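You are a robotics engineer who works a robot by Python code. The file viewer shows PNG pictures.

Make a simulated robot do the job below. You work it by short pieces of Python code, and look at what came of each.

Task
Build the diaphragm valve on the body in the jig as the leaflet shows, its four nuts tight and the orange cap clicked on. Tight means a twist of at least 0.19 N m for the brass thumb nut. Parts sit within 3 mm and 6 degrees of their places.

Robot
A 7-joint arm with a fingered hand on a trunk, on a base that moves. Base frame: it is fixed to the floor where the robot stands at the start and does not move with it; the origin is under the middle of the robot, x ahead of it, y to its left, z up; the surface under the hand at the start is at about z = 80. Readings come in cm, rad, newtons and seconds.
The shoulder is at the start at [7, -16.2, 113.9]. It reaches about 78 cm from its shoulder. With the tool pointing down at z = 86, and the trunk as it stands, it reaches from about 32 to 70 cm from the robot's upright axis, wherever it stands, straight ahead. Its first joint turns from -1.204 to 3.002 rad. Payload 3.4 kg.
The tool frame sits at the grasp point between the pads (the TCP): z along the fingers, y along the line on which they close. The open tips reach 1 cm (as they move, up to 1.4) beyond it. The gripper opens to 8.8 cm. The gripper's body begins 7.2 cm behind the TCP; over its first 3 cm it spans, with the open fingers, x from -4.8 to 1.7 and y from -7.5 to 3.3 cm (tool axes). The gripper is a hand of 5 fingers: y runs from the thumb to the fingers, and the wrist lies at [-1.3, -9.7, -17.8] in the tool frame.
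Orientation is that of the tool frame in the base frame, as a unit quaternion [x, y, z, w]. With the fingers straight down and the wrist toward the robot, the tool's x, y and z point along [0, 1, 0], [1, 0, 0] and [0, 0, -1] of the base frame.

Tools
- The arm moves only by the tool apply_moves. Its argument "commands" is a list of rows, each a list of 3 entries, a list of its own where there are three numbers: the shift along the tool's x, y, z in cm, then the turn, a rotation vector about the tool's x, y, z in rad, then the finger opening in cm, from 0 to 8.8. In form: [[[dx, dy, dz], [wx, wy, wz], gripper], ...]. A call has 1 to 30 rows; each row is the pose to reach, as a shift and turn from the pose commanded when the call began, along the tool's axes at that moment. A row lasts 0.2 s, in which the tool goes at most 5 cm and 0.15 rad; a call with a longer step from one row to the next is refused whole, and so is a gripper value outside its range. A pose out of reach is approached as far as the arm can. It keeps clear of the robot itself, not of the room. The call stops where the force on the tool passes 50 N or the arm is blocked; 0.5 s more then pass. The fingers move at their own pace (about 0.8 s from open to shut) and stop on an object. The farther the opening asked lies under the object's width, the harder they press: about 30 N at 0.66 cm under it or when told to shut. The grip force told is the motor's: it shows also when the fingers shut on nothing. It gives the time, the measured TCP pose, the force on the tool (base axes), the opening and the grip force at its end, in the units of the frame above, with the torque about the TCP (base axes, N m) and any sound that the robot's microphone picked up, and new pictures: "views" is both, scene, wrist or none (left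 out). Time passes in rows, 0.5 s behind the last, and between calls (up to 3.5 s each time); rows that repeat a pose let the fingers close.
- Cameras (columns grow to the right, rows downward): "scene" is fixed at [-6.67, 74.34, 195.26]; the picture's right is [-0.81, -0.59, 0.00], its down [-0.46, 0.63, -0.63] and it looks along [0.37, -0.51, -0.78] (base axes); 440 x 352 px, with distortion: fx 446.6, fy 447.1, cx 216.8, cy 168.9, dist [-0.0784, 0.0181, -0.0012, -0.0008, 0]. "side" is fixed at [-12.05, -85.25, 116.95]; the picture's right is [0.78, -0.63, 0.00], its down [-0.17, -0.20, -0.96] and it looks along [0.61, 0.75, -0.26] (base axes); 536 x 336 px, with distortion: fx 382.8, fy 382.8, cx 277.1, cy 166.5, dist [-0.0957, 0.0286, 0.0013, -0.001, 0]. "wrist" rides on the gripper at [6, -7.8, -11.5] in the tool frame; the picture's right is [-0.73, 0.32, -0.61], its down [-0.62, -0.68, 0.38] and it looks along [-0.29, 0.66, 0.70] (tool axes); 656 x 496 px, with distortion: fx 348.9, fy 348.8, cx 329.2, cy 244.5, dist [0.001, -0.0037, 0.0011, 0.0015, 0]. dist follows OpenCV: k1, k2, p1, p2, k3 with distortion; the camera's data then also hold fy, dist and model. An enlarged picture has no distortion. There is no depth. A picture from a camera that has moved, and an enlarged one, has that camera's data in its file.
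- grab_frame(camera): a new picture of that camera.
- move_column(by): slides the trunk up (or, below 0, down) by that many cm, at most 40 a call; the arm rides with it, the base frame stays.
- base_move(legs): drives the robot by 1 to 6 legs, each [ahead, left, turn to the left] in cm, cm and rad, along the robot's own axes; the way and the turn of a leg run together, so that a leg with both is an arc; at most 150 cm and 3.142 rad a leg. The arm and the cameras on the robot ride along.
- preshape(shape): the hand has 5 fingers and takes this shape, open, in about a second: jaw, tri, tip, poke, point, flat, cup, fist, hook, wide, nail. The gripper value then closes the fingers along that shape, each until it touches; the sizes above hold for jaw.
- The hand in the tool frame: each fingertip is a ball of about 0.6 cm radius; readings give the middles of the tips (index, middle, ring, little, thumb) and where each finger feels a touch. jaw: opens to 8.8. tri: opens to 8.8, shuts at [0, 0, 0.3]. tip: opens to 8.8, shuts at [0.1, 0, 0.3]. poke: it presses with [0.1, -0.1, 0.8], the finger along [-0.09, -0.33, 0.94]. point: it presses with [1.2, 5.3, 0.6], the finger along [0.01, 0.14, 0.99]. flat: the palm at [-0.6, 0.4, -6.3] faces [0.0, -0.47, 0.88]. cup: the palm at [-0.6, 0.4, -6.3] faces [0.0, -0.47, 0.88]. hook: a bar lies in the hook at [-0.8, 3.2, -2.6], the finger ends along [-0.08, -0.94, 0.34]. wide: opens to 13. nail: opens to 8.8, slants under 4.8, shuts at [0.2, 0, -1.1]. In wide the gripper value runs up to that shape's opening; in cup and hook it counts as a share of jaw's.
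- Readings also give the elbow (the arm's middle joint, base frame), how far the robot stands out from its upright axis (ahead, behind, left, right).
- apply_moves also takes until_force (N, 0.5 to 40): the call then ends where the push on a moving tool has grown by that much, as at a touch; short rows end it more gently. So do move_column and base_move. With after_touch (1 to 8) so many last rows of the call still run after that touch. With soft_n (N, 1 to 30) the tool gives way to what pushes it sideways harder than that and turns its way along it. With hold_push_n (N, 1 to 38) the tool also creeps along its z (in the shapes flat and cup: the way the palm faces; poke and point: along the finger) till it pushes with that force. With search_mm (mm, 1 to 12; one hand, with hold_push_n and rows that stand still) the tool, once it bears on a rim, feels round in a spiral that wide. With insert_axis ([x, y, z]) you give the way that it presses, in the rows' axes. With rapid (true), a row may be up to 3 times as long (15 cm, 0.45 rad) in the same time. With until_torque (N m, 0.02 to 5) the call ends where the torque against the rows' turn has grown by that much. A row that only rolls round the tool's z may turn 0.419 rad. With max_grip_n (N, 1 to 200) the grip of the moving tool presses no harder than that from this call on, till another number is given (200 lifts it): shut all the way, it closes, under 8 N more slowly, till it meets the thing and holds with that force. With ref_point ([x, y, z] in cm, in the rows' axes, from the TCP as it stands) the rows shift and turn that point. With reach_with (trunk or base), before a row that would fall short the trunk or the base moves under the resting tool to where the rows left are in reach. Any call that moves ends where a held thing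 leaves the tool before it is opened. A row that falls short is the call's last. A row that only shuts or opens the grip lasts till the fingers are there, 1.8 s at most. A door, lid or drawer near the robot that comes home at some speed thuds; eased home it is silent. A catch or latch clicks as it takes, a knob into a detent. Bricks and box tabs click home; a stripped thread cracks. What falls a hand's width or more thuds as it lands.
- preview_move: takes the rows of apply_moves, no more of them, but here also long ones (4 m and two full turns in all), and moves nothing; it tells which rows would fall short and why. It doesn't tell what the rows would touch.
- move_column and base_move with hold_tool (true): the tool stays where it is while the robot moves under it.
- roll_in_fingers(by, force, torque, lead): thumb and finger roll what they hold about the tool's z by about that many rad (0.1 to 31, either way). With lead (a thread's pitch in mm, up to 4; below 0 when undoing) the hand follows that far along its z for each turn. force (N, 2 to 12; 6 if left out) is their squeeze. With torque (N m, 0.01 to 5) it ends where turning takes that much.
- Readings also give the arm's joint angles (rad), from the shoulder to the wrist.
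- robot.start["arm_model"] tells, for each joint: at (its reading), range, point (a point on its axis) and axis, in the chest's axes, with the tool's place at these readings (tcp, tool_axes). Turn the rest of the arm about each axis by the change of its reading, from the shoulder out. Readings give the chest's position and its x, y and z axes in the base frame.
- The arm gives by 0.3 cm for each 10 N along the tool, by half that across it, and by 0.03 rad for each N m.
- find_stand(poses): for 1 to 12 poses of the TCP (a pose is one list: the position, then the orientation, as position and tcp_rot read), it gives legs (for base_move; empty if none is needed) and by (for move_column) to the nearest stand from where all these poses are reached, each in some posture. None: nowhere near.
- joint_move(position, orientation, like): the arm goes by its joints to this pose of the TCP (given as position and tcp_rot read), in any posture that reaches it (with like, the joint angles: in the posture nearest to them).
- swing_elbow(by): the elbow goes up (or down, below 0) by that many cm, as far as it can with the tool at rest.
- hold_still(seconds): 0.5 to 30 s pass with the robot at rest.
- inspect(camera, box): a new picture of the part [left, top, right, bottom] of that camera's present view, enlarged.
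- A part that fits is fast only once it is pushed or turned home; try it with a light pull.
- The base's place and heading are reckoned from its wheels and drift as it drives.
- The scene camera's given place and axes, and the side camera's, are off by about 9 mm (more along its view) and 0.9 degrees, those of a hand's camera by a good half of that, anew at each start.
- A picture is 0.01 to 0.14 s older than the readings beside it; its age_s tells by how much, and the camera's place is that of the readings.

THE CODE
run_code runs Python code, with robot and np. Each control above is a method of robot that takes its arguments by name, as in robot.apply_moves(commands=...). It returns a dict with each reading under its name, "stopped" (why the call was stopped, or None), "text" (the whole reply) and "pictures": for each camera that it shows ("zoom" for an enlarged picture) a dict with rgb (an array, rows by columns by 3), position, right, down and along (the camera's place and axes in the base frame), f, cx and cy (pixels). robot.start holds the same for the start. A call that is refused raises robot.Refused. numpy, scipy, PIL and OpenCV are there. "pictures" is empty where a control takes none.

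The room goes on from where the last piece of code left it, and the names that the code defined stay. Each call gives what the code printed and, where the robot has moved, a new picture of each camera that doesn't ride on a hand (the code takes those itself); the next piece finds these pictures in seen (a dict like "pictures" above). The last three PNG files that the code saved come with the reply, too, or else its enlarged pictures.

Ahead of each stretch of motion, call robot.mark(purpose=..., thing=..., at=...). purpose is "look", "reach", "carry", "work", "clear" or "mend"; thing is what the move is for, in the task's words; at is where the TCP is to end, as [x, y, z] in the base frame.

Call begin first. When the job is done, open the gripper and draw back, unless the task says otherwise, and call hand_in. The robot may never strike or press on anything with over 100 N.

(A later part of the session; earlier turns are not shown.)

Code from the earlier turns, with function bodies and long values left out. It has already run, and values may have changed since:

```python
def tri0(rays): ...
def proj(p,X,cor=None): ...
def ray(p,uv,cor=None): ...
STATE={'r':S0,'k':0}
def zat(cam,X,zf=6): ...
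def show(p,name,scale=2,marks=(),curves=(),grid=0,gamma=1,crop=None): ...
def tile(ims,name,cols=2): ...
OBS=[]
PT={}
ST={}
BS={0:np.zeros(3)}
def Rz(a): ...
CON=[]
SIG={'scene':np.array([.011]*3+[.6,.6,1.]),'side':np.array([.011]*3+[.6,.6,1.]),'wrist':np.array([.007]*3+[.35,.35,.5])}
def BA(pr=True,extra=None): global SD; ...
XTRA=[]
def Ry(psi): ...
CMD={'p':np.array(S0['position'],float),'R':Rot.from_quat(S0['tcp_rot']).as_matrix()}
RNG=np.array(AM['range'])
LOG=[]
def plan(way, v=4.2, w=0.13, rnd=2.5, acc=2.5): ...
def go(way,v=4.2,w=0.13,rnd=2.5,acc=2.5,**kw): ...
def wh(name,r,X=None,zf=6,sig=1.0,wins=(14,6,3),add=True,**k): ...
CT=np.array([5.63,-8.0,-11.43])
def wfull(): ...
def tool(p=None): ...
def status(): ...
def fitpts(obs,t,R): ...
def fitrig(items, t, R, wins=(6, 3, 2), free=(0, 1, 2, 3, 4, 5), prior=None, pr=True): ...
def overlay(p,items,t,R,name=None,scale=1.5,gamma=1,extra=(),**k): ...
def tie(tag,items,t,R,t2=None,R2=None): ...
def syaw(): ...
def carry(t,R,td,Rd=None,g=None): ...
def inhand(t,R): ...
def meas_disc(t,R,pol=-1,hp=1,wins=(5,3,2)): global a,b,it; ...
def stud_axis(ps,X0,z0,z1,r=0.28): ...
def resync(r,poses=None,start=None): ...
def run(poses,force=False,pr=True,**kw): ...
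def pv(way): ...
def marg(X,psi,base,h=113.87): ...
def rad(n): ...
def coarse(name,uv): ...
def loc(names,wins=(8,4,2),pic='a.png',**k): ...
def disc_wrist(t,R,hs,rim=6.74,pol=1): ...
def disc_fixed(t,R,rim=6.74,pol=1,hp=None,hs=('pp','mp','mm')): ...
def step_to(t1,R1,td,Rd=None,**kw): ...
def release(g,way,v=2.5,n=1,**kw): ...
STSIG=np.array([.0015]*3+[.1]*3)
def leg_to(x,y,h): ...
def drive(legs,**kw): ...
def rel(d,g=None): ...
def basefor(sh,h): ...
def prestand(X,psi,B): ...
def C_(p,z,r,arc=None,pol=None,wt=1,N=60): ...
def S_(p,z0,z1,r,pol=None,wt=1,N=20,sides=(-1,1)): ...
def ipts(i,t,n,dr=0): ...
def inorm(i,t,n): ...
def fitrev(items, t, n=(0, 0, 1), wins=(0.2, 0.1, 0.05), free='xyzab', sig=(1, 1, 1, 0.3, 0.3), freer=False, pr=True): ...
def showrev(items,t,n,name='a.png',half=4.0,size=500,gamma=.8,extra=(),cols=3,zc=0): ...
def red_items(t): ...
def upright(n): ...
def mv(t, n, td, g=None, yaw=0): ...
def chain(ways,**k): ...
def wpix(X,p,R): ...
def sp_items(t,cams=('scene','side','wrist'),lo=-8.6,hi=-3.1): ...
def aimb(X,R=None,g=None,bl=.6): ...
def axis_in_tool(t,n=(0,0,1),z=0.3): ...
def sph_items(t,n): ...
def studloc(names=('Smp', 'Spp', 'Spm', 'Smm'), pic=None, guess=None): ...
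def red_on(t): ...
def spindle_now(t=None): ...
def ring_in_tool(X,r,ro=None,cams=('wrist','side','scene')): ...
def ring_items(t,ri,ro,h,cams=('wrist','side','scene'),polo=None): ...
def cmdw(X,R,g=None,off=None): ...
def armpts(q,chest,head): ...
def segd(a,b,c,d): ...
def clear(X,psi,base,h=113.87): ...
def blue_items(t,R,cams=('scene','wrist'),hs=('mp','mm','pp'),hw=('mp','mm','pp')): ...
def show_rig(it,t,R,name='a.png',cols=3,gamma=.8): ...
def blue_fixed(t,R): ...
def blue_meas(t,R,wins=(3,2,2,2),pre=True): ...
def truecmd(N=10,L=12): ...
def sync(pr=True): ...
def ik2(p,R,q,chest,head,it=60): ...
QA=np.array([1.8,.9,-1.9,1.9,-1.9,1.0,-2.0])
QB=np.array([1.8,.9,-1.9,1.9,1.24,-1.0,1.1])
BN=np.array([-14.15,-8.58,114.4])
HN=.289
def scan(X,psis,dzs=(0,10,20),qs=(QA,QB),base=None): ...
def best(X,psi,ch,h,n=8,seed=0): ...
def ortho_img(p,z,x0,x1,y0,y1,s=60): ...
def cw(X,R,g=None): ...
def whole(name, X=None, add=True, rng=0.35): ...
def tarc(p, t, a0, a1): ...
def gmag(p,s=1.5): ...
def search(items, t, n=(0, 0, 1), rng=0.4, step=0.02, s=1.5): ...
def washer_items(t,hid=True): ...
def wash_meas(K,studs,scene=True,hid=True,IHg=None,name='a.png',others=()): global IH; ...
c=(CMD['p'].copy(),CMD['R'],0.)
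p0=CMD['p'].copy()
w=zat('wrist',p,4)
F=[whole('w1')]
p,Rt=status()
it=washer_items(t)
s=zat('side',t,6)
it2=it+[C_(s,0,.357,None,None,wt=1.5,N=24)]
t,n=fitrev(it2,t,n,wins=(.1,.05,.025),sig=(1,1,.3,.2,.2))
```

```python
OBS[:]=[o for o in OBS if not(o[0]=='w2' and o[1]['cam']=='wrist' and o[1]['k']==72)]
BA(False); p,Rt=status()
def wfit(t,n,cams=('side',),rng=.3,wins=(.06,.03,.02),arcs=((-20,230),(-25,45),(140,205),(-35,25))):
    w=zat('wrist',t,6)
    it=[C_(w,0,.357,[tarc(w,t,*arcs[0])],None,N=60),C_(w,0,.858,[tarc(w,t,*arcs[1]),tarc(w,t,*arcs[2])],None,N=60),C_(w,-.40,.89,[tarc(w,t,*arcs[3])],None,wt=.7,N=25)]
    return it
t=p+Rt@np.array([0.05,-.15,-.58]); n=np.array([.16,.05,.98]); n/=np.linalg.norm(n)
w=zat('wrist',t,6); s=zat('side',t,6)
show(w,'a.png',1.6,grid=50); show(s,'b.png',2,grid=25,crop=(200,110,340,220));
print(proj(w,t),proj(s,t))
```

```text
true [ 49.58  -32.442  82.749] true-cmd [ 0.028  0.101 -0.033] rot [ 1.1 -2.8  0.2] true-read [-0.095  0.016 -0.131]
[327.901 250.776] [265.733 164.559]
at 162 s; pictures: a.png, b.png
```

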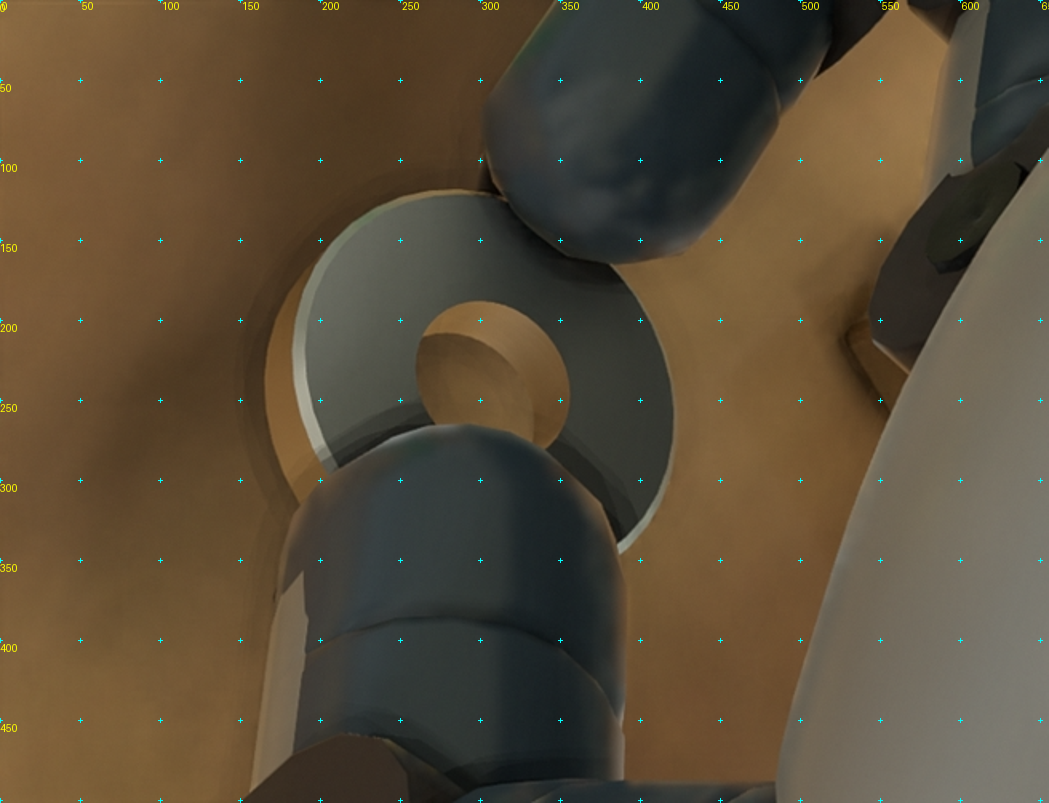

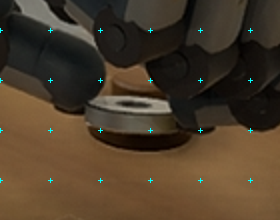

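```python
t0,_=tri0([ray(w,(308,237)),ray(s,(265.5,161.5))])[:2]; print(t0)
o,v=ray(w,(308,237)); t0=o+v*((t0-o)@v)
it=[C_(w,0,.357,[tarc(w,t0,-20,230)],None,N=60),C_(w,0,.858,[tarc(w,t0,-30,55),tarc(w,t0,135,215)],None,N=70),C_(w,-.40,.89,[tarc(w,t0,-35,10)],None,wt=.7,N=25)]
t,n=fitrev(it,t0,n,wins=(.06,.04,.025,.02),sig=(1,1,.5,.3,.3))
it2=it+[C_(s,0,.357,None,None,wt=1.5,N=24),C_(s,-.4,.89,[(-60,40)],None,wt=1.5,N=24)]
t2,n2=fitrev(it2,t,n,wins=(.1,.05,.025),sig=(1,1,.3,.2,.2))
showrev(it2,t2,n2,'a.png',half=1.8,size=600); print(Rt.T@(t-p),Rt.T@n,Rt.T@(t2-p),Rt.T@n2)
```

```text
[ 49.717 -32.149  83.372]
rev [ 49.725 -32.16   83.376] tilt deg [10.18  7.12] wrc54/60:0.07 wrc60/69:0.06 wrc25/25:0.23 
rev [ 49.723 -32.167  83.365] tilt deg [10.    7.69] wrc54/60:0.08 wrc59/69:0.06 wrc25/25:0.21 sic19/24:0.13 sic24/24:0.13 
[ 0.252 -0.195 -0.626] [ 0.215 -0.038 -0.976] [ 0.247 -0.189 -0.616] [ 0.216 -0.049 -0.975]
at 162 s; pictures: a.png
```

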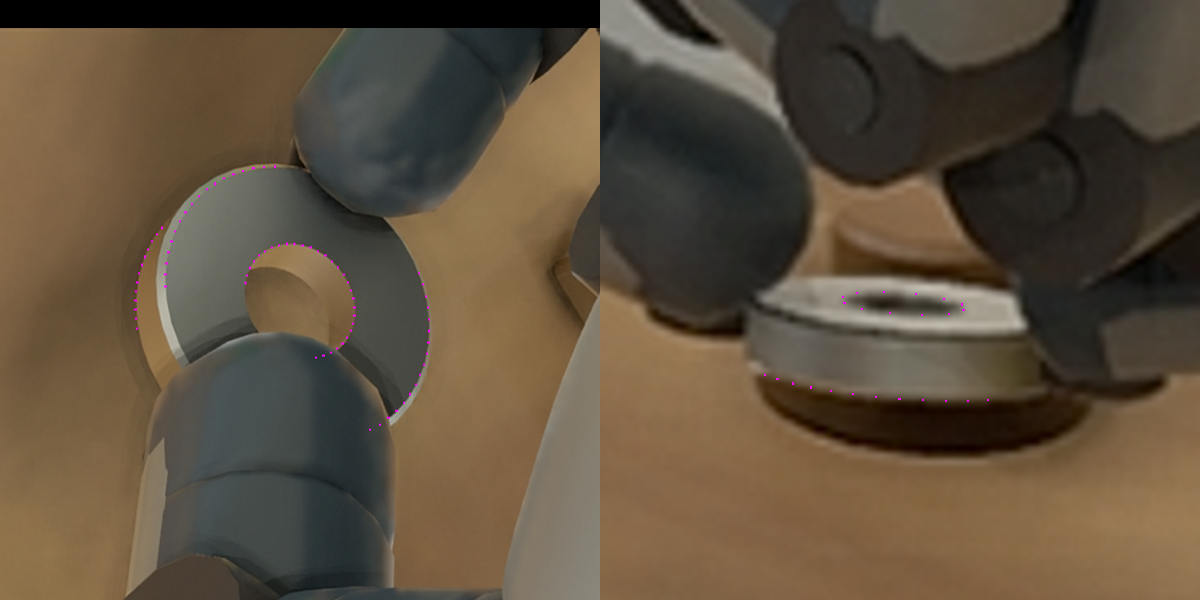

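```python
IH=(Rt.T@(t2-p),Rt.T@n2)
def poseFor(td,psi,ih=None):
    ih=ih or IH; R=Ry(psi); R=upright(R@ih[1])@R; return np.array(td,float)-R@ih[0],R
X,R=poseFor(PT['Smm']+[0,0,1.5],-25); print(X)
robot.mark(purpose='carry',thing='second steel washer',at=np.round(X,1).tolist())
way=[cw([49.2,-32,86],Ry(-63)),cw([44.5,-26.5,94],poseFor(X,-48)[1]),cw([37,-16,98.5],poseFor(X,-28)[1]),cw(X+[0,-.3,1.6],R),cw(X,R)]
pl=plan(way,v=3.5,rnd=3); print(len(pl))
run(pl)
t,n=wash_meas('Smm',('Smp','Spp','Spm'),scene=False)
w=wfull(); tile([show(w,None,1.1),show(zat('side',t,6),None,1.4),show(zat('scene',t,6),None,1.5)],'b.png',2)
```

```text
[ 35.408 -10.718  95.272]
12
t 165.0 stop None pos [35.19, -11.06, 95.28] dcmd [0.086 0.009 0.008] drot(mrad) [ 0.9 -3.8 -2.7] F [0.8, -0.7, -0.2] M [-0.01, -0.02, 0.01] g 1.11 5.4
  q [2.051, 0.826, -2.225, 2.271, -2.14, 1.34, -0.796] tips [[0.32, 0.98, -1.0], [-0.73, -0.21, -4.78], [-2.13, -0.55, -5.36], [-3.04, -0.62, -5.82], [0.19, -1.39, -1.11]] {'touch': [[-0.07, 0.64, -0.45], None, None, None, [-0.04, -1.03, -0.48]], "joints allow a turn about the tool's z of": [1.92, -1.222]}
shift 0.1 0.075 7.0
Smp X=[35.39  -2.118 94.435] r=0.200 rms=0.19 n=80 [0.09  0.079 0.   ] 
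Spp X=[43.806 -2.107 94.436] r=0.200 rms=0.25 n=73 [0.148 0.08  0.   ] 
Spm X=[ 43.817 -10.518  94.437] r=0.200 rms=0.30 n=79 [0.149 0.026 0.   ] 
station [-0.     0.    -0.    -0.031 -0.031 -0.073]
true [ 35.448 -10.644  95.347] true-cmd [0.048 0.076 0.075] rot [ 0.2 -2.  -1.5] true-read [-0.038  0.066  0.067]
rev [ 35.354 -10.449  96.011] tilt deg [1.63 2.19] wrc51/60:0.06 wrc48/59:0.07 wrc24/25:0.20 
in hand (array([ 0.277, -0.198, -0.61 ]), array([ 0.263, -0.037, -0.964])) 
 ERR bottom [0.025 0.096 1.084]
at 165 s; pictures: scene, side, a.png, b.png
```

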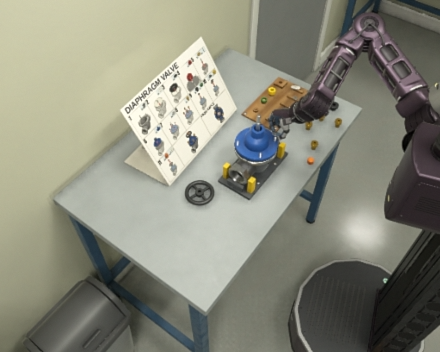

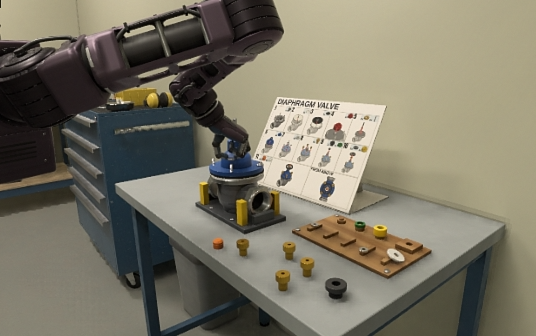

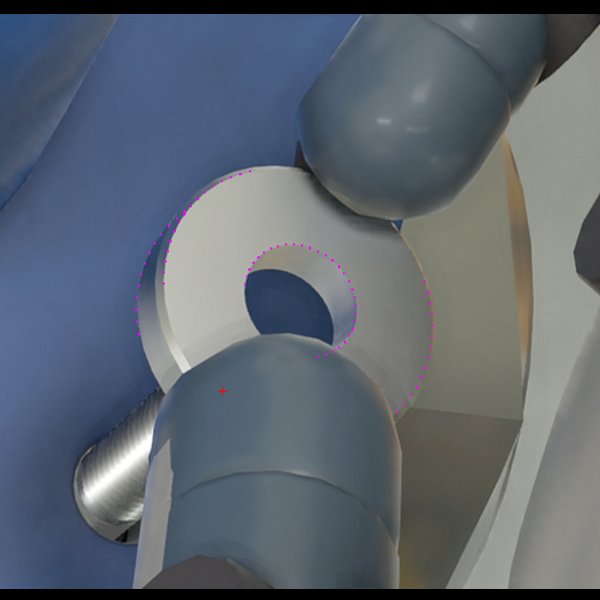

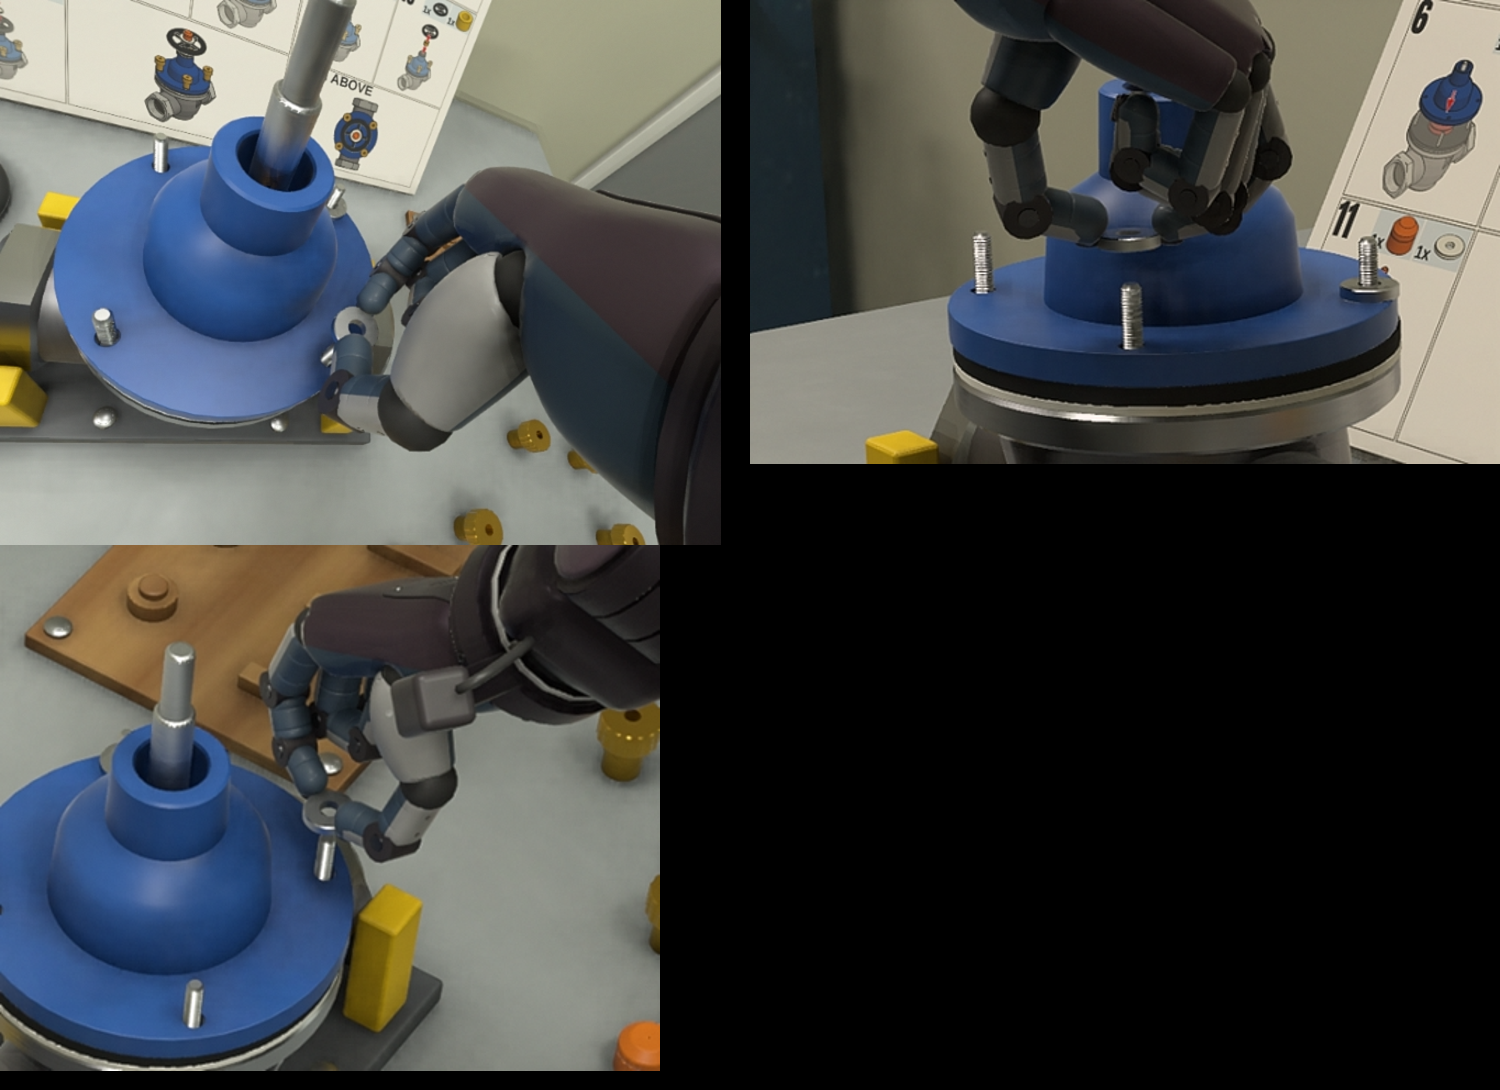

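```python
def stud_bias(K,pics,z0=-1.2,z1=-.25):
    out=[]
    for q in pics:
        it=[S_(q,z0,z1,.275,None,N=14)]; ts,_=fitrev(it,PT[K],(0,0,1),wins=(.12,.08,.06),free='xy',sig=(.2,.2,1,.3,.3),pr=False); out.append((ts-PT[K],it))
    return out
s=zat('side',t,6); a=zat('scene',t,6)
sb=stud_bias('Smm',[s,a]); print([x[0] for x in sb])
it=washer_items(t)+[C_(a,0,.357,None,None,wt=2,N=30),C_(s,-.4,.89,[(-70,70)],None,wt=1.5,N=24),S_(s,-.33,-.08,.9,None,wt=1,N=4)]
t,n=fitrev(it,t,n,wins=(.06,.04,.025),sig=(1,1,.3,.2,.2))
showrev(it,t,n,'a.png',half=2.2,size=520,extra=[PT['Smm'],PT['Smm']-[0,0,1]]); print('ERR',t-.4*n-PT['Smm'],t-PT['Smm'])
```

```text
[array([0.03 , 0.002, 0.   ]), array([-0.017, -0.001,  0.   ])]
rev [ 35.349 -10.44   96.038] tilt deg [4.18 1.3 ] wrc54/60:0.10 wrc48/59:0.10 wrc24/25:0.22 scc21/30:0.14 sic21/24:0.25 sis3/8:1.03 
ERR [0.002 0.111 1.112] [0.031 0.12  1.511]
at 165 s; pictures: a.png
```

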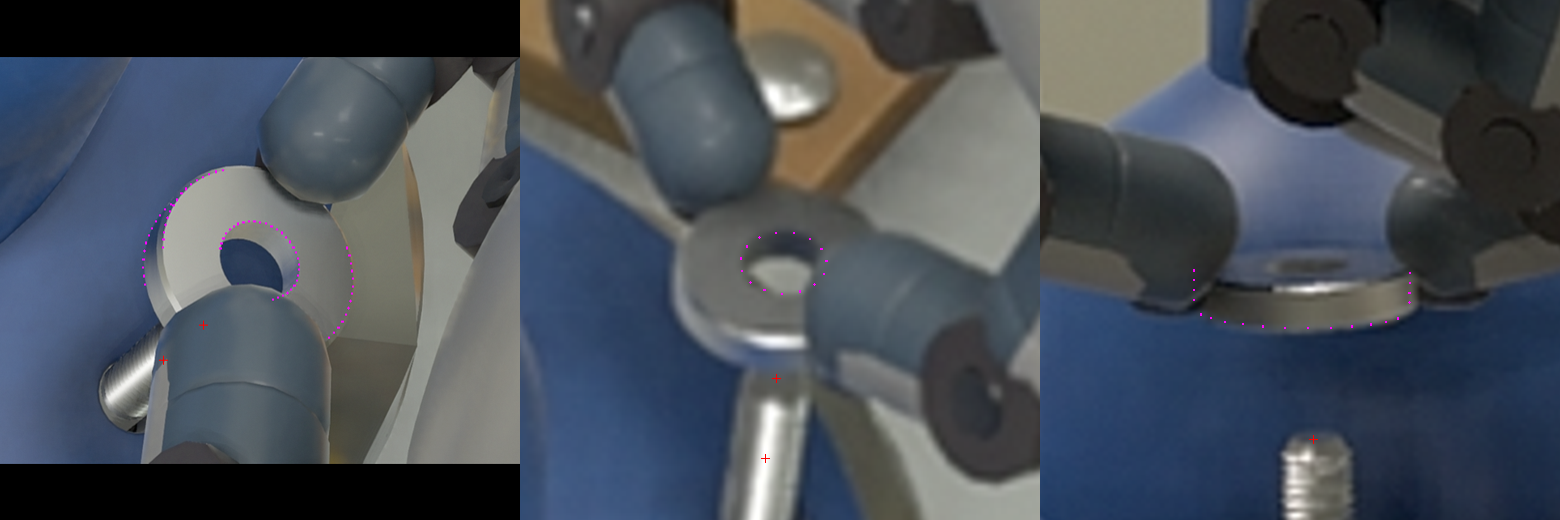

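```python
p,Rt=tool(); IH=(Rt.T@(t-p),Rt.T@n)
nn=np.array([.05,.03,1]); nn/=np.linalg.norm(nn)
go([mv(t,nn,PT['Smm']+[0,0,.62])],v=.4,w=.03,acc=2)
def wmeas3(K,studs,use=('scene','side'),name='a.png'):
    global IH
    studloc(studs); p,Rt=status(); t=p+Rt@IH[0]; n=Rt@IH[1]
    it=washer_items(t); t=search(it,t,n,rng=.12); t,n=fitrev(it,t,n,wins=(.04,.025),sig=(1,1,.1,.1,.1))
    if 'scene' in use: it+=[C_(zat('scene',t,6),0,.357,None,None,wt=2,N=30)]
    if 'side' in use: it+=[C_(zat('side',t,6),-.4,.89,[(-70,70)],None,wt=1.5,N=24)]
    t,n=fitrev(it,t,n,wins=(.05,.035,.025),sig=(1,1,.2,.1,.1))
    showrev(it,t,n,name,half=2.2,size=520,extra=[PT[K]]); IH=(Rt.T@(t-p),Rt.T@n); print('IH',IH,'ERR',t-.4*n-PT[K]); return t,n
t,n=wmeas3('Smm',('Smp','Spp','Spm'))
```

```text
t 166.1 stop None pos [35.16, -11.24, 94.47] dcmd [ 0.054 -0.072  0.089] drot(mrad) [0.4 0.1 0.7] F [0.3, 0.1, -1.1] M [0.0, 0.02, 0.01] g 1.11 4.9
  q [2.014, 0.85, -2.239, 2.309, -2.253, 1.344, -0.73] tips [[0.32, 0.98, -1.0], [-0.73, -0.21, -4.78], [-2.13, -0.55, -5.36], [-3.04, -0.62, -5.82], [0.19, -1.39, -1.11]] {'touch': [[0.0, 0.57, -0.47], None, None, None, [-0.11, -0.98, -0.46]], "joints allow a turn about the tool's z of": [4.363, -1.222]}
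shift 0.05 0.1 16.8
Smp X=[35.365 -2.114 94.527] r=0.200 rms=0.37 n=80 [0.055 0.089 0.   ] 
Spp X=[43.727 -2.091 94.528] r=0.200 rms=0.34 n=69 [0.06  0.105 0.   ] 
Spm X=[ 43.746 -10.447  94.529] r=0.200 rms=0.24 n=55 [0.071 0.106 0.   ] 
station [-0.     0.    -0.001 -0.04  -0.053  0.012]
true [ 35.333 -10.88   94.503] true-cmd [-0.064 -0.057  0.122] rot [ 0.8  2.2 -0.7] true-read [-0.118  0.014  0.033]
rev [ 35.197 -10.699  95.18 ] tilt deg [-0.54  0.66] wrc51/60:0.06 wrc56/59:0.09 wrc22/25:0.18 
rev [ 35.193 -10.697  95.187] tilt deg [-0.74  0.55] wrc51/60:0.07 wrc56/59:0.09 wrc22/25:0.21 scc25/30:0.34 sic22/24:0.15 
IH (array([ 0.283, -0.216, -0.628]), array([ 0.266, -0.034, -0.963])) ERR [-0.121 -0.137  0.165]
at 166 s; pictures: scene, side, a.png
```

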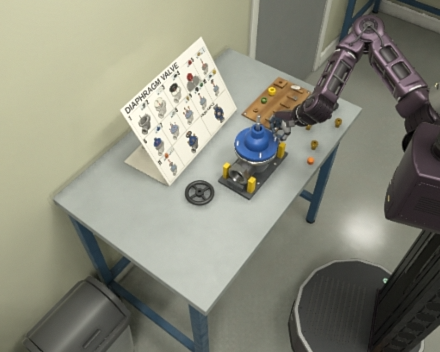

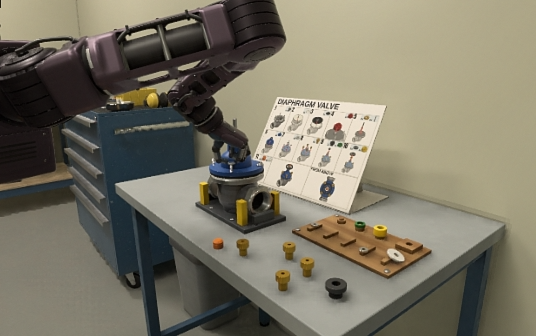

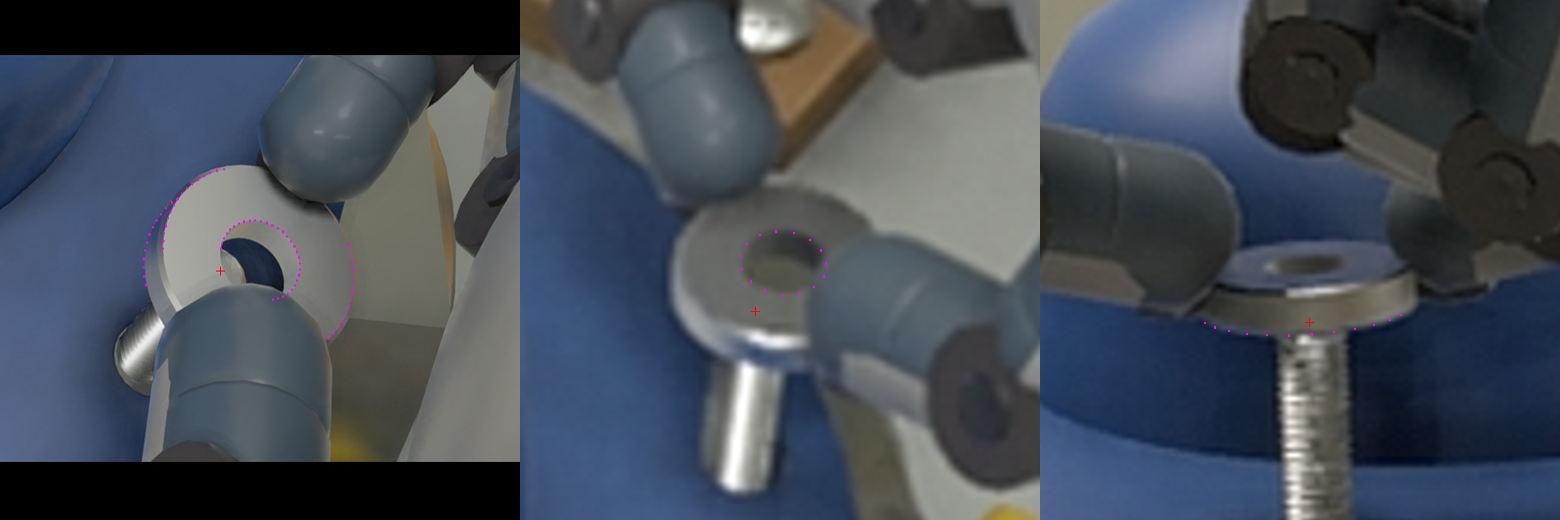

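```python
BA(True)
print({k:np.round(PT[k],2).tolist() for k in ['Smm','Spp','wheel','green','w1','nutA']})
print(CT, STSIG, SIG, len(XTRA))
for k in sorted(ST)[-8:]: print(k,np.round(ST[k]*[1e3,1e3,1e3,1,1,1],2))
```

```text
cost 64.8 nobs 380
scene [-8.943 -9.01  -3.757 -0.526 -0.428 -1.21 ] +- [0.783 1.281 1.391 0.191 0.185 0.245]
side [ 6.958  0.285  9.359  0.612 -0.254  1.34 ] +- [0.779 1.642 0.8   0.161 0.243 0.142]
wrist [ 1.417  1.97   0.86   0.207  0.338 -0.063] +- [1.082 0.913 1.19  0.142 0.098 0.182]
base 1 [-0.061  0.286  0.004]
base 2 [-0.006  0.328  0.008]
base 3 [0.086 0.306 0.005]
base 4 [0.206 0.28  0.008]
base 5 [0.188 0.39  0.009]
{'Smm': [35.32, -10.56, 94.62], 'Spp': [43.67, -2.2, 94.62], 'wheel': [47.53, 12.6, 81.43], 'green': [53.73, -34.41, 82.43], 'w1': [46.32, -27.41, 82.03], 'nutA': [27.71, -25.91, 83.05]}
[  5.63  -8.   -11.43] [0.002 0.002 0.002 0.1   0.1   0.1  ] {'scene': array([0.011, 0.011, 0.011, 0.6  , 0.6  , 1.   ]), 'side': array([0.011, 0.011, 0.011, 0.6  , 0.6  , 1.   ]), 'wrist': array([0.007, 0.007, 0.007, 0.35 , 0.35 , 0.5  ])} 0
63 [ 0.12 -0.01 -0.25 -0.03 -0.01  0.04]
67 [ 0.81  0.45  1.68  0.09 -0.01 -0.  ]
68 [-0.19  0.09 -0.37 -0.07  0.02 -0.03]
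71 [-0.17 -0.28 -0.23  0.05 -0.01  0.06]
72 [ 0.26 -0.06  0.    0.01  0.06 -0.05]
75 [-0.02 -0.05  0.32  0.03  0.04 -0.03]
76 [ 0.03  0.31  0.15 -0.02 -0.   -0.07]
77 [-0.09  0.47 -1.18 -0.04 -0.05  0.01]
at 166 s; pictures: none, as the robot has not moved
```

```python
CON.append((['wheel'],lambda P:[(P['wheel'][2]-81.23)/.005]))
BA(True); print(CT, PT['Smm'])
t,n=wmeas3('Smm',('Smp','Spp','Spm'))
```

```text
cost 65.4 nobs 380
scene [-8.97  -8.81  -3.569 -0.565 -0.319 -1.094] +- [0.782 1.256 1.37  0.184 0.123 0.195]
side [ 6.898  0.559  9.46   0.599 -0.076  1.366] +- [0.776 1.605 0.79  0.16  0.089 0.138]
wrist [1.22  2.06  1.06  0.101 0.404 0.076] +- [1.053 0.905 1.163 0.045 0.051 0.045]
base 1 [-0.061  0.289  0.004]
base 2 [0.005 0.33  0.008]
base 3 [0.082 0.304 0.005]
base 4 [0.215 0.285 0.008]
base 5 [0.183 0.381 0.009]
[  5.63  -8.   -11.43] [ 35.328 -10.566  94.432]
shift 0.0 0.0 21.1
Smp X=[35.323 -2.208 94.432] r=0.200 rms=0.36 n=80 [-0.001 -0.001  0.   ] 
Spp X=[43.685 -2.204 94.433] r=0.200 rms=0.34 n=68 [ 0.001 -0.     0.   ] 
Spm X=[ 43.689 -10.56   94.434] r=0.200 rms=0.26 n=56 [0.001 0.003 0.   ] 
station [-0.     0.001 -0.001 -0.051 -0.079  0.01 ]
true [ 35.343 -10.88   94.32 ] true-cmd [-0.049 -0.048 -0.061] rot [ 0.7  2.3 -0.8] true-read [-0.104  0.023 -0.15 ]
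rev [ 35.204 -10.701  94.995] tilt deg [-0.59  0.7 ] wrc51/60:0.06 wrc56/59:0.08 wrc23/25:0.17 
rev [ 35.202 -10.7    94.998] tilt deg [-0.81  0.62] wrc51/60:0.07 wrc56/59:0.09 wrc23/25:0.16 scc26/30:0.30 sic22/24:0.17 
IH (array([ 0.278, -0.215, -0.623]), array([ 0.267, -0.035, -0.963])) ERR [-0.12  -0.138  0.165]
at 166 s; pictures: a.png
```

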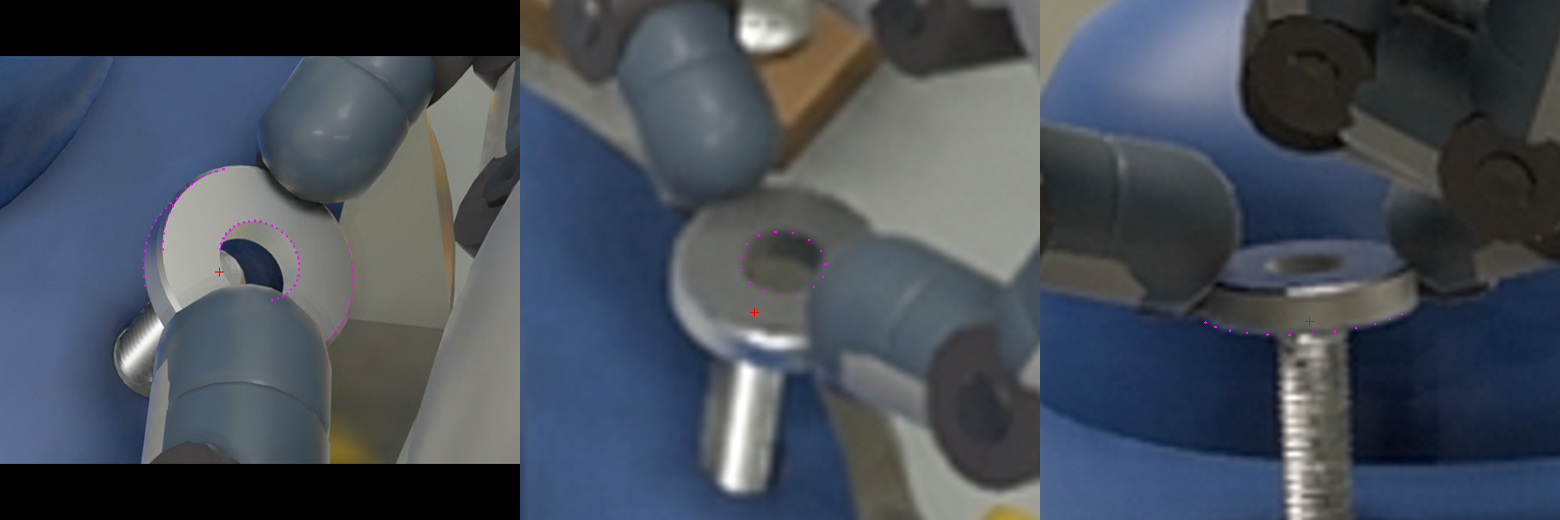

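```python
Q=Rz(-BS[STATE['b']][2]); p0=CMD['p']+Q@np.array([.105,.12,0]); R0=CMD['R']
poses=[(p0,R0,0.),(p0-[0,0,.05],R0,0.)]+[(p0-[0,0,z],R0,0.) for z in (.18,.34,.52,.75,1.0,1.25,1.45,1.6)]
r=run(poses,until_force=2.5)
t,n=wmeas3('Smm',('Smp','Spp','Spm'))
```

```text
t 168.6 stop None pos [35.14, -11.21, 92.84] dcmd [-0.072 -0.161  0.059] drot(mrad) [ 1.4 -1.6  0.5] F [0.0, 0.5, 0.3] M [0.03, -0.02, 0.04] g 1.11 5.0
  q [1.99, 0.831, -2.274, 2.3, -2.297, 1.325, -0.691] tips [[0.32, 0.98, -1.0], [-0.73, -0.21, -4.78], [-2.13, -0.55, -5.36], [-3.04, -0.62, -5.82], [0.19, -1.39, -1.11]] {'touch': [[-0.09, 0.6, -0.44], None, None, None, [-0.08, -0.98, -0.52]], "joints allow a turn about the tool's z of": [4.538, -1.222]}
shift 0.1 -0.025 14.2
Smp X=[35.413 -2.214 94.432] r=0.200 rms=0.34 n=80 [ 0.089 -0.007  0.   ] 
Spp X=[43.781 -2.224 94.433] r=0.200 rms=0.28 n=62 [ 0.097 -0.02   0.   ] 
Spm X=[ 43.763 -10.595  94.434] r=0.200 rms=0.23 n=78 [ 0.076 -0.033  0.   ] 
station [-0.    -0.     0.001 -0.063  0.01  -0.018]
true [ 35.398 -10.81   92.741] true-cmd [-0.094 -0.101 -0.04 ] rot [ 0.1  1.8 -0.8] true-read [-0.023  0.061 -0.099]
rev [ 35.26  -10.625  93.427] tilt deg [-1.14  2.29] wrc29/60:0.31 wrc52/59:0.08 wrc23/25:0.29 
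rev [ 35.267 -10.627  93.43 ] tilt deg [0.98 2.01] wrc30/60:0.50 wrc54/59:0.11 wrc22/25:0.30 scc7/30:0.15 sic23/24:0.24 
IH (array([ 0.288, -0.207, -0.632]), array([ 0.3  , -0.016, -0.954])) ERR [-0.069 -0.071 -1.4  ]
at 169 s; pictures: scene, side, a.png
```

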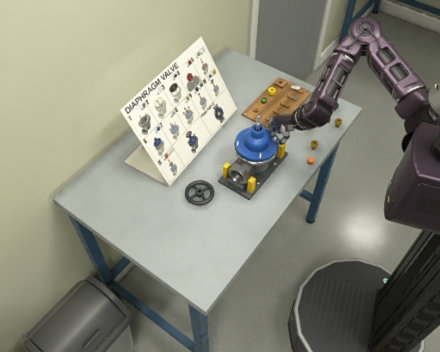

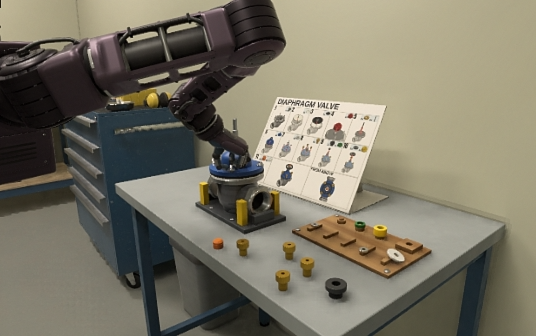

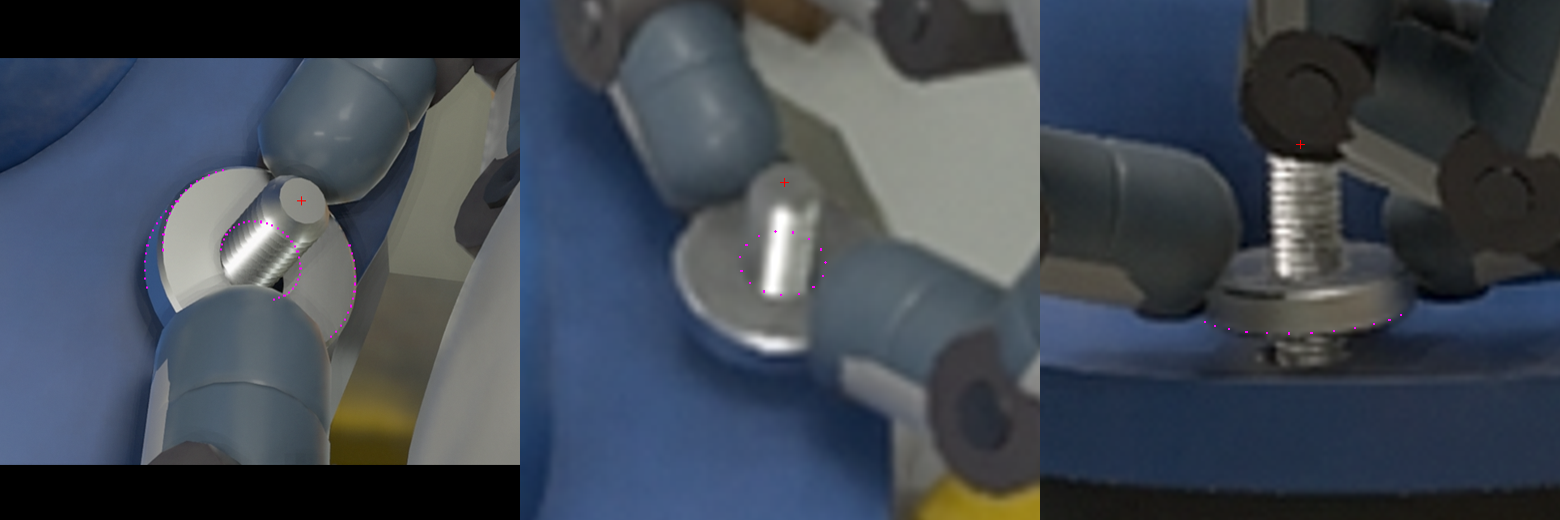

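```python
print(RNG.T, QA, QB, BN, HN)
psis=list(range(-180,181,15))
for K in ['Smp','Spp']:
    print(K)
    for dz in (0,12,24,30):
        o=[]
        for psi in psis:
            b=best(PT[K]+[0,0,1.0],psi,BN+[0,0,dz],HN,n=6)
            o.append('%d:%s'%(psi,'--' if b is None else '%.2f%s'%(b[0],'A' if b[1][5]>0 else 'B')))
        print(dz,' '.join(o))
```

```text
[[-1.152 -0.401 -2.566  0.035 -2.862 -1.414 -3.002]
 [ 2.967  2.566  2.566  2.513  2.862  1.414  3.002]] [ 1.8  0.9 -1.9  1.9 -1.9  1.  -2. ] [ 1.8   0.9  -1.9   1.9   1.24 -1.    1.1 ] [-14.15  -8.58 114.4 ] 0.289
Smp
0 -180:-- -165:-- -150:-- -135:-- -120:-- -105:-- -90:-- -75:0.02B -60:0.09B -45:0.14B -30:0.18B -15:0.22A 0:0.26A 15:0.32A 30:0.41A 45:0.45A 60:0.53B 75:0.63B 90:0.59B 105:0.47B 120:0.32B 135:0.17B 150:0.02B 165:-- 180:--
12 -180:-- -165:-- -150:-- -135:-- -120:-- -105:-- -90:0.01B -75:0.06B -60:0.09B -45:0.13A -30:0.15A -15:0.17A 0:0.22A 15:0.30A 30:0.42B 45:0.56B 60:0.64B 75:0.74B 90:0.74B 105:0.59B 120:0.43B 135:0.28B 150:0.13B 165:-- 180:--
24 -180:-- -165:-- -150:-- -135:-- -120:-- -105:-- -90:0.00B -75:0.05A -60:0.09A -45:0.12A -30:0.14A -15:0.19A 0:0.24A 15:0.35B 30:0.53B 45:0.74B 60:0.82B 75:0.84B 90:0.84B 105:0.69A 120:0.53A 135:0.28B 150:0.10B 165:-- 180:--
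30 -180:-- -165:-- -150:-- -135:-- -120:-- -105:-- -90:-- -75:0.06A -60:0.10A -45:0.14A -30:0.18A -15:0.25A 0:0.29B 15:0.44B 30:0.65B 45:0.85B 60:0.77B 75:0.22A 90:0.61A 105:0.72A 120:0.47A 135:0.13A 150:-- 165:-- 180:--
Spp
0 -180:-- -165:-- -150:-- -135:-- -120:-- -105:-- -90:-- -75:-- -60:0.02B -45:0.11A -30:0.18A -15:0.24A 0:0.32A 15:0.41A 30:0.52A 45:0.60B 60:0.64B 75:0.59B 90:0.46B 105:0.28B 120:0.07B 135:-- 150:-- 165:-- 180:--
12 -180:-- -165:-- -150:-- -135:-- -120:-- -105:-- -90:-- -75:-- -60:0.06A -45:0.13A -30:0.19A -15:0.26A 0:0.35A 15:0.47A 30:0.58B 45:0.72B 60:0.79B 75:0.74B 90:0.57B 105:0.37B 120:0.14B 135:-- 150:-- 165:-- 180:--
24 -180:-- -165:-- -150:-- -135:-- -120:-- -105:-- -90:-- -75:-- -60:0.10A -45:0.18A -30:0.25A -15:0.34A 0:0.41B 15:0.56B 30:0.75B 45:0.86B 60:0.87B 75:0.81B 90:0.67A 105:0.22B 120:-- 135:-- 150:-- 165:-- 180:--
30 -180:-- -165:-- -150:-- -135:-- -120:-- -105:-- -90:-- -75:-- -60:-- -45:0.26A -30:0.34A -15:0.41A 0:0.51B 15:0.69B 30:0.85B 45:0.85B 60:0.44A 75:0.60B 90:-- 105:-- 120:-- 135:-- 150:-- 165:-- 180:--
at 169 s; pictures: none, as the robot has not moved
```

```python
def stand(sx,sy,h):
    a=np.array([sx,sy])-Rz(h)[:2,:2]@np.array([7,-16.2]); return np.array([a[0],a[1],h])
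def mB(X,psi,B,dz):
    ch=np.array([B[0],B[1],114.0+dz]); sh=ch+Rz(B[2])@np.array([7,-16.2,0]); bear=np.degrees(np.arctan2(X[1]-sh[1],X[0]-sh[0]))
    bm=None
    for q1 in (1.8,1.0):
        q0=np.array([q1+np.radians(bear)-B[2],.9,-1.9,1.7,1.24,-1.1,np.clip(1.0-np.radians(psi-bear),-2.8,2.8)])
        q,e,m,el=ik2(X,Ry(psi),q0,ch,B[2],it=50)
        if e<.1 and q[5]<0 and (bm is None or m>bm[0]): bm=(m,q,el)
    return bm
TASK=[('w1',[46.3,-27.4,81.1],-80),('mp',[35.3,-2.2,95],-90),('mp2',[35.3,-2.2,95],-110),('w4',[44.95,-42.5,81.1],-75),('pp',[43.7,-2.2,95],110),('nA',[27.7,-25.9,82],-20),('nD',[26,-40.5,82],-45),('pm',[43.7,-10.6,95],45),('mm',[35.3,-10.6,95],-25),('mm2',[35.3,-10.6,95],-60),('yel',[53.8,-39.9,82.5],-30),('disc',[47,-48,81.3],-40),('cap',[25.3,-19.9,81],-10),('top',[39.5,-6.4,108],0),('whl',[47.5,12.6,80.7],0)]
print(' '*22+' '.join('%5s'%t[0] for t in TASK))
for sx,sy,h in [(0,-3,.15),(3,-3,.15),(3,1,.15),(0,1,.15),(3,1,-.1),(3,1,.4)]:
    B=stand(sx,sy,h)
    for dz in (0,10,18):
        print('%2d %2d %5.2f dz%2d       '%(sx,sy,h,dz)+' '.join('%5s'%('--' if (b:=mB(np.array(X),psi,B,dz)) is None else '%.2f'%b[0]) for _,X,psi in TASK))
```

```text
w1    mp   mp2    w4    pp    nA    nD    pm    mm   mm2   yel  disc   cap   top   whl
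 0 -3  0.15 dz 0        0.17  0.00    --  0.43  0.12  0.31  0.68  0.54    --    --    --    --  0.16  0.14  0.37
 0 -3  0.15 dz10        0.33    --    --  0.23  0.23  0.56  0.80  0.78  0.08    --    --    --  0.43  0.22  0.45
 0 -3  0.15 dz18        0.44    --    --    --  0.26  0.77  0.63  0.92  0.16  0.00    --    --  0.70  0.30  0.62
 3 -3  0.15 dz 0        0.13    --    --  0.40  0.18  0.24  0.61  0.53    --    --  0.70  0.64  0.09  0.08  0.31
 3 -3  0.15 dz10        0.29    --    --  0.63  0.30  0.50  0.63  0.70  0.02    --    --    --  0.38  0.16  0.37
 3 -3  0.15 dz18        0.44    --    --    --  0.35  0.71  0.49  0.85  0.11    --    --    --  0.64  0.18  0.52
 3  1  0.15 dz 0        0.18    --    --  0.49  0.12  0.37  0.64  0.50    --    --    --    --  0.20  0.02  0.33
 3  1  0.15 dz10        0.35    --    --    --  0.24  0.61  0.58  0.78  0.12    --    --    --  0.47  0.17  0.40
 3  1  0.15 dz18        0.53    --    --    --  0.29  0.61  0.58  0.93  0.23    --    --    --  0.69  0.22  0.55
 0  1  0.15 dz 0        0.22    --    --  0.52  0.06  0.43  0.71  0.50    --    --    --    --  0.26  0.10  0.38
 0  1  0.15 dz10        0.39    --    --    --  0.17  0.67  0.81  0.75  0.16    --    --    --  0.53  0.23  0.48
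 0  1  0.15 dz18          --    --    --    --  0.20  0.74  0.70  0.90  0.27  0.02    --    --  0.80  0.34  0.64
 3  1 -0.10 dz 0        0.20  0.03    --  0.47  0.14  0.37  0.78  0.54  0.05  0.00    --    --  0.20  0.23  0.33
 3  1 -0.10 dz10        0.33    --    --    --  0.24  0.61  0.98  0.74  0.13    --    --    --  0.47  0.19  0.38
 3  1 -0.10 dz18        0.50    --    --    --  0.29  0.89  1.03  0.89  0.21    --    --    --  0.76  0.22  0.53
 3  1  0.40 dz 0        0.15    --    --  0.55  0.08  0.37  0.47  0.60  0.05    --    --    --  0.20  0.29  0.32
 3  1  0.40 dz10        0.39    --    --    --  0.23  0.41  0.13  0.78  0.15    --    --    --  0.45  0.20  0.43
 3  1  0.40 dz18        0.58    --    --    --  0.30  0.26  0.25  0.81  0.26    --    --    --  0.40  0.22  0.58
at 169 s; pictures: none, as the robot has not moved
```

```python
def mB(X,psi,B,dz,sign=-1):
    ch=np.array([B[0],B[1],114.0+dz]); sh=ch+Rz(B[2])@np.array([7,-16.2,0]); bear=np.degrees(np.arctan2(X[1]-sh[1],X[0]-sh[0]))
    R=Ry(psi) if np.isscalar(psi) else psi; ps=np.degrees(np.arctan2(R[1,1],R[0,1])); bm=None
    for q1,q2,q3 in ((1.8,.9,-1.9),(1.6,.6,-2.4),(1.0,.5,-1.0)):
        q0=np.array([q1,q2,q3,1.7,1.24,-1.1,np.clip(1.0-np.radians(ps-bear),-2.8,2.8)])
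        q,e,m,el=ik2(X,R,q0,ch,B[2],it=50)
        if e<.1 and q[5]<0 and (bm is None or m>bm[0]): bm=(m,q,el)
    return bm
fm=lambda b:'%5s'%('--' if b is None else '%.2f'%b[0])
mp=np.array([35.3,-2.2,95.]); nA=np.array([27.7,-25.9,82.])
for sx,sy in [(0,14),(0,22),(4,22),(4,28),(8,24),(8,30)]:
    for h in (-.3,.1,.5):
        B=stand(sx,sy,h); s=''
        for dz in (-8,0,10):
            s+=' | '+' '.join(fm(mB(mp,psi,B,dz)) for psi in (-110,-125,-140))+' n'+fm(mB(nA,-70,B,dz))
        print(sx,sy,'%5.2f'%h,np.round(B[:2],1),s)
```

```text
0 14 -0.30 [-1.9 31.5]  |    --    --    -- n 0.18 |  0.01    --    -- n 0.35 |  0.04  0.02    -- n 0.53
0 14  0.10 [-8.6 29.4]  |    --    --    -- n 0.51 |    --    --    -- n 0.52 |    --    --    -- n 0.65
0 14  0.50 [-13.9  24.9]  |    --    --    -- n 0.39 |    --    --    -- n 0.59 |    --    --    -- n 0.43
0 22 -0.30 [-1.9 39.5]  |    --    --    -- n 0.37 |    --    --    -- n 0.55 |  0.02  0.00    -- n 0.78
0 22  0.10 [-8.6 37.4]  |    --    --    -- n 0.62 |    --    --    -- n 0.72 |    --    --    -- n 0.86
0 22  0.50 [-13.9  32.9]  |  0.13  0.09  0.03 n 0.47 |  0.26  0.21  0.17 n 0.67 |  0.31    --    -- n 0.53
4 22 -0.30 [ 2.1 39.5]  |    --    --    -- n 0.36 |    --    --    -- n 0.57 |  0.00  0.00    -- n 0.80
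4 22  0.10 [-4.6 37.4]  |    --    --    -- n 0.62 |    --    --    -- n 0.79 |    --    --    -- n 0.94
4 22  0.50 [-9.9 32.9]  |  0.10  0.08  0.06 n 0.40 |  0.23  0.20  0.18 n 0.60 |  0.19  0.21  0.24 n 0.23
4 28 -0.30 [ 2.1 45.5]  |    --    --    -- n 0.50 |    --    --    -- n 0.72 |  0.00    --    -- n 0.74
4 28  0.10 [-4.6 43.4]  |    --    --    -- n 0.72 |    --    --    -- n 0.89 |    --    --    -- n 0.74
4 28  0.50 [-9.9 38.9]  |  0.14  0.12  0.11 n 0.50 |  0.27  0.25  0.25 n 0.40 |  0.36  0.37  0.37 n 0.28
8 24 -0.30 [ 6.1 41.5]  |    --    --    -- n 0.47 |    --    --    -- n 0.66 |    --    --    -- n 0.83
8 24  0.10 [-0.6 39.4]  |    --    --    -- n 0.58 |    --    --    -- n 0.73 |    --    --    -- n 0.92
8 24  0.50 [-5.9 34.9]  |  0.08  0.06  0.05 n 0.38 |  0.22  0.19  0.18 n 0.47 |  0.13  0.15  0.23 n 0.20
8 30 -0.30 [ 6.1 47.5]  |    --    --    -- n 0.55 |    --    --    -- n 0.79 |    --    --    -- n 0.68
8 30  0.10 [-0.6 45.4]  |  0.15    --    -- n 0.67 |  0.26    --    -- n 0.84 |    --    --    -- n 0.68
8 30  0.50 [-5.9 40.9]  |  0.11  0.10  0.10 n 0.34 |  0.26  0.24  0.24 n 0.38 |  0.32  0.32  0.36 n 0.26
at 169 s; pictures: none, as the robot has not moved
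```

```python
am=robot.start['arm_model']; print(am)
b=mB(mp,-125,stand(4,28,.5),10); print(b)
b=mB(mp,-110,stand(0,14,-.3),10); print(b)
```

```text
{'at': [2.37592, 0.49131, -1.77099, 1.88478, -1.47428, 1.41005, -1.77011], 'range': [[-1.15192, 2.96706], [-0.40143, 2.56563], [-2.56563, 2.56563], [0.03491, 2.51327], [-2.86234, 2.86234], [-1.41372, 1.41372], [-3.00197, 3.00197]], 'point': [[6.93, -9.37, 0.02], [6.93, -16.03, 0.02], [12.59, -20.39, 5.92], [27.11, -28.11, 20.25], [31.29, -20.55, 22.05], [35.76, -3.37, 21.85], [39.08, -3.38, 17.46]], 'axis': [[0.0, -1.0, 0.0012], [0.7214, -0.0008, -0.6925], [0.6106, -0.471, 0.6366], [-0.6421, 0.1762, 0.7461], [0.2523, 0.9676, -0.0114], [-0.7824, 0.1971, -0.5907], [0.6024, -0.001, -0.7982]], 'slides': [False, False, False, False, False, False, False], 'tcp': [45.46, -2.13, 4.07], 'tool_axes': [[-0.0002, 1.0, -0.0014], [1.0, 0.0002, 0.0007], [0.0007, -0.0014, -1.0]]}
(np.float64(0.3680432033995533), array([-0.615,  2.129, -0.611,  1.626,  1.887, -0.952,  2.634]), array([ 26.077,   9.432, 134.97 ]))
(np.float64(0.044529389733260816), array([ 1.911,  0.421, -2.505,  1.819,  1.544, -1.369,  2.895]), array([ 23.461,  -4.65 , 131.528]))
at 169 s; pictures: none, as the robot has not moved
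```

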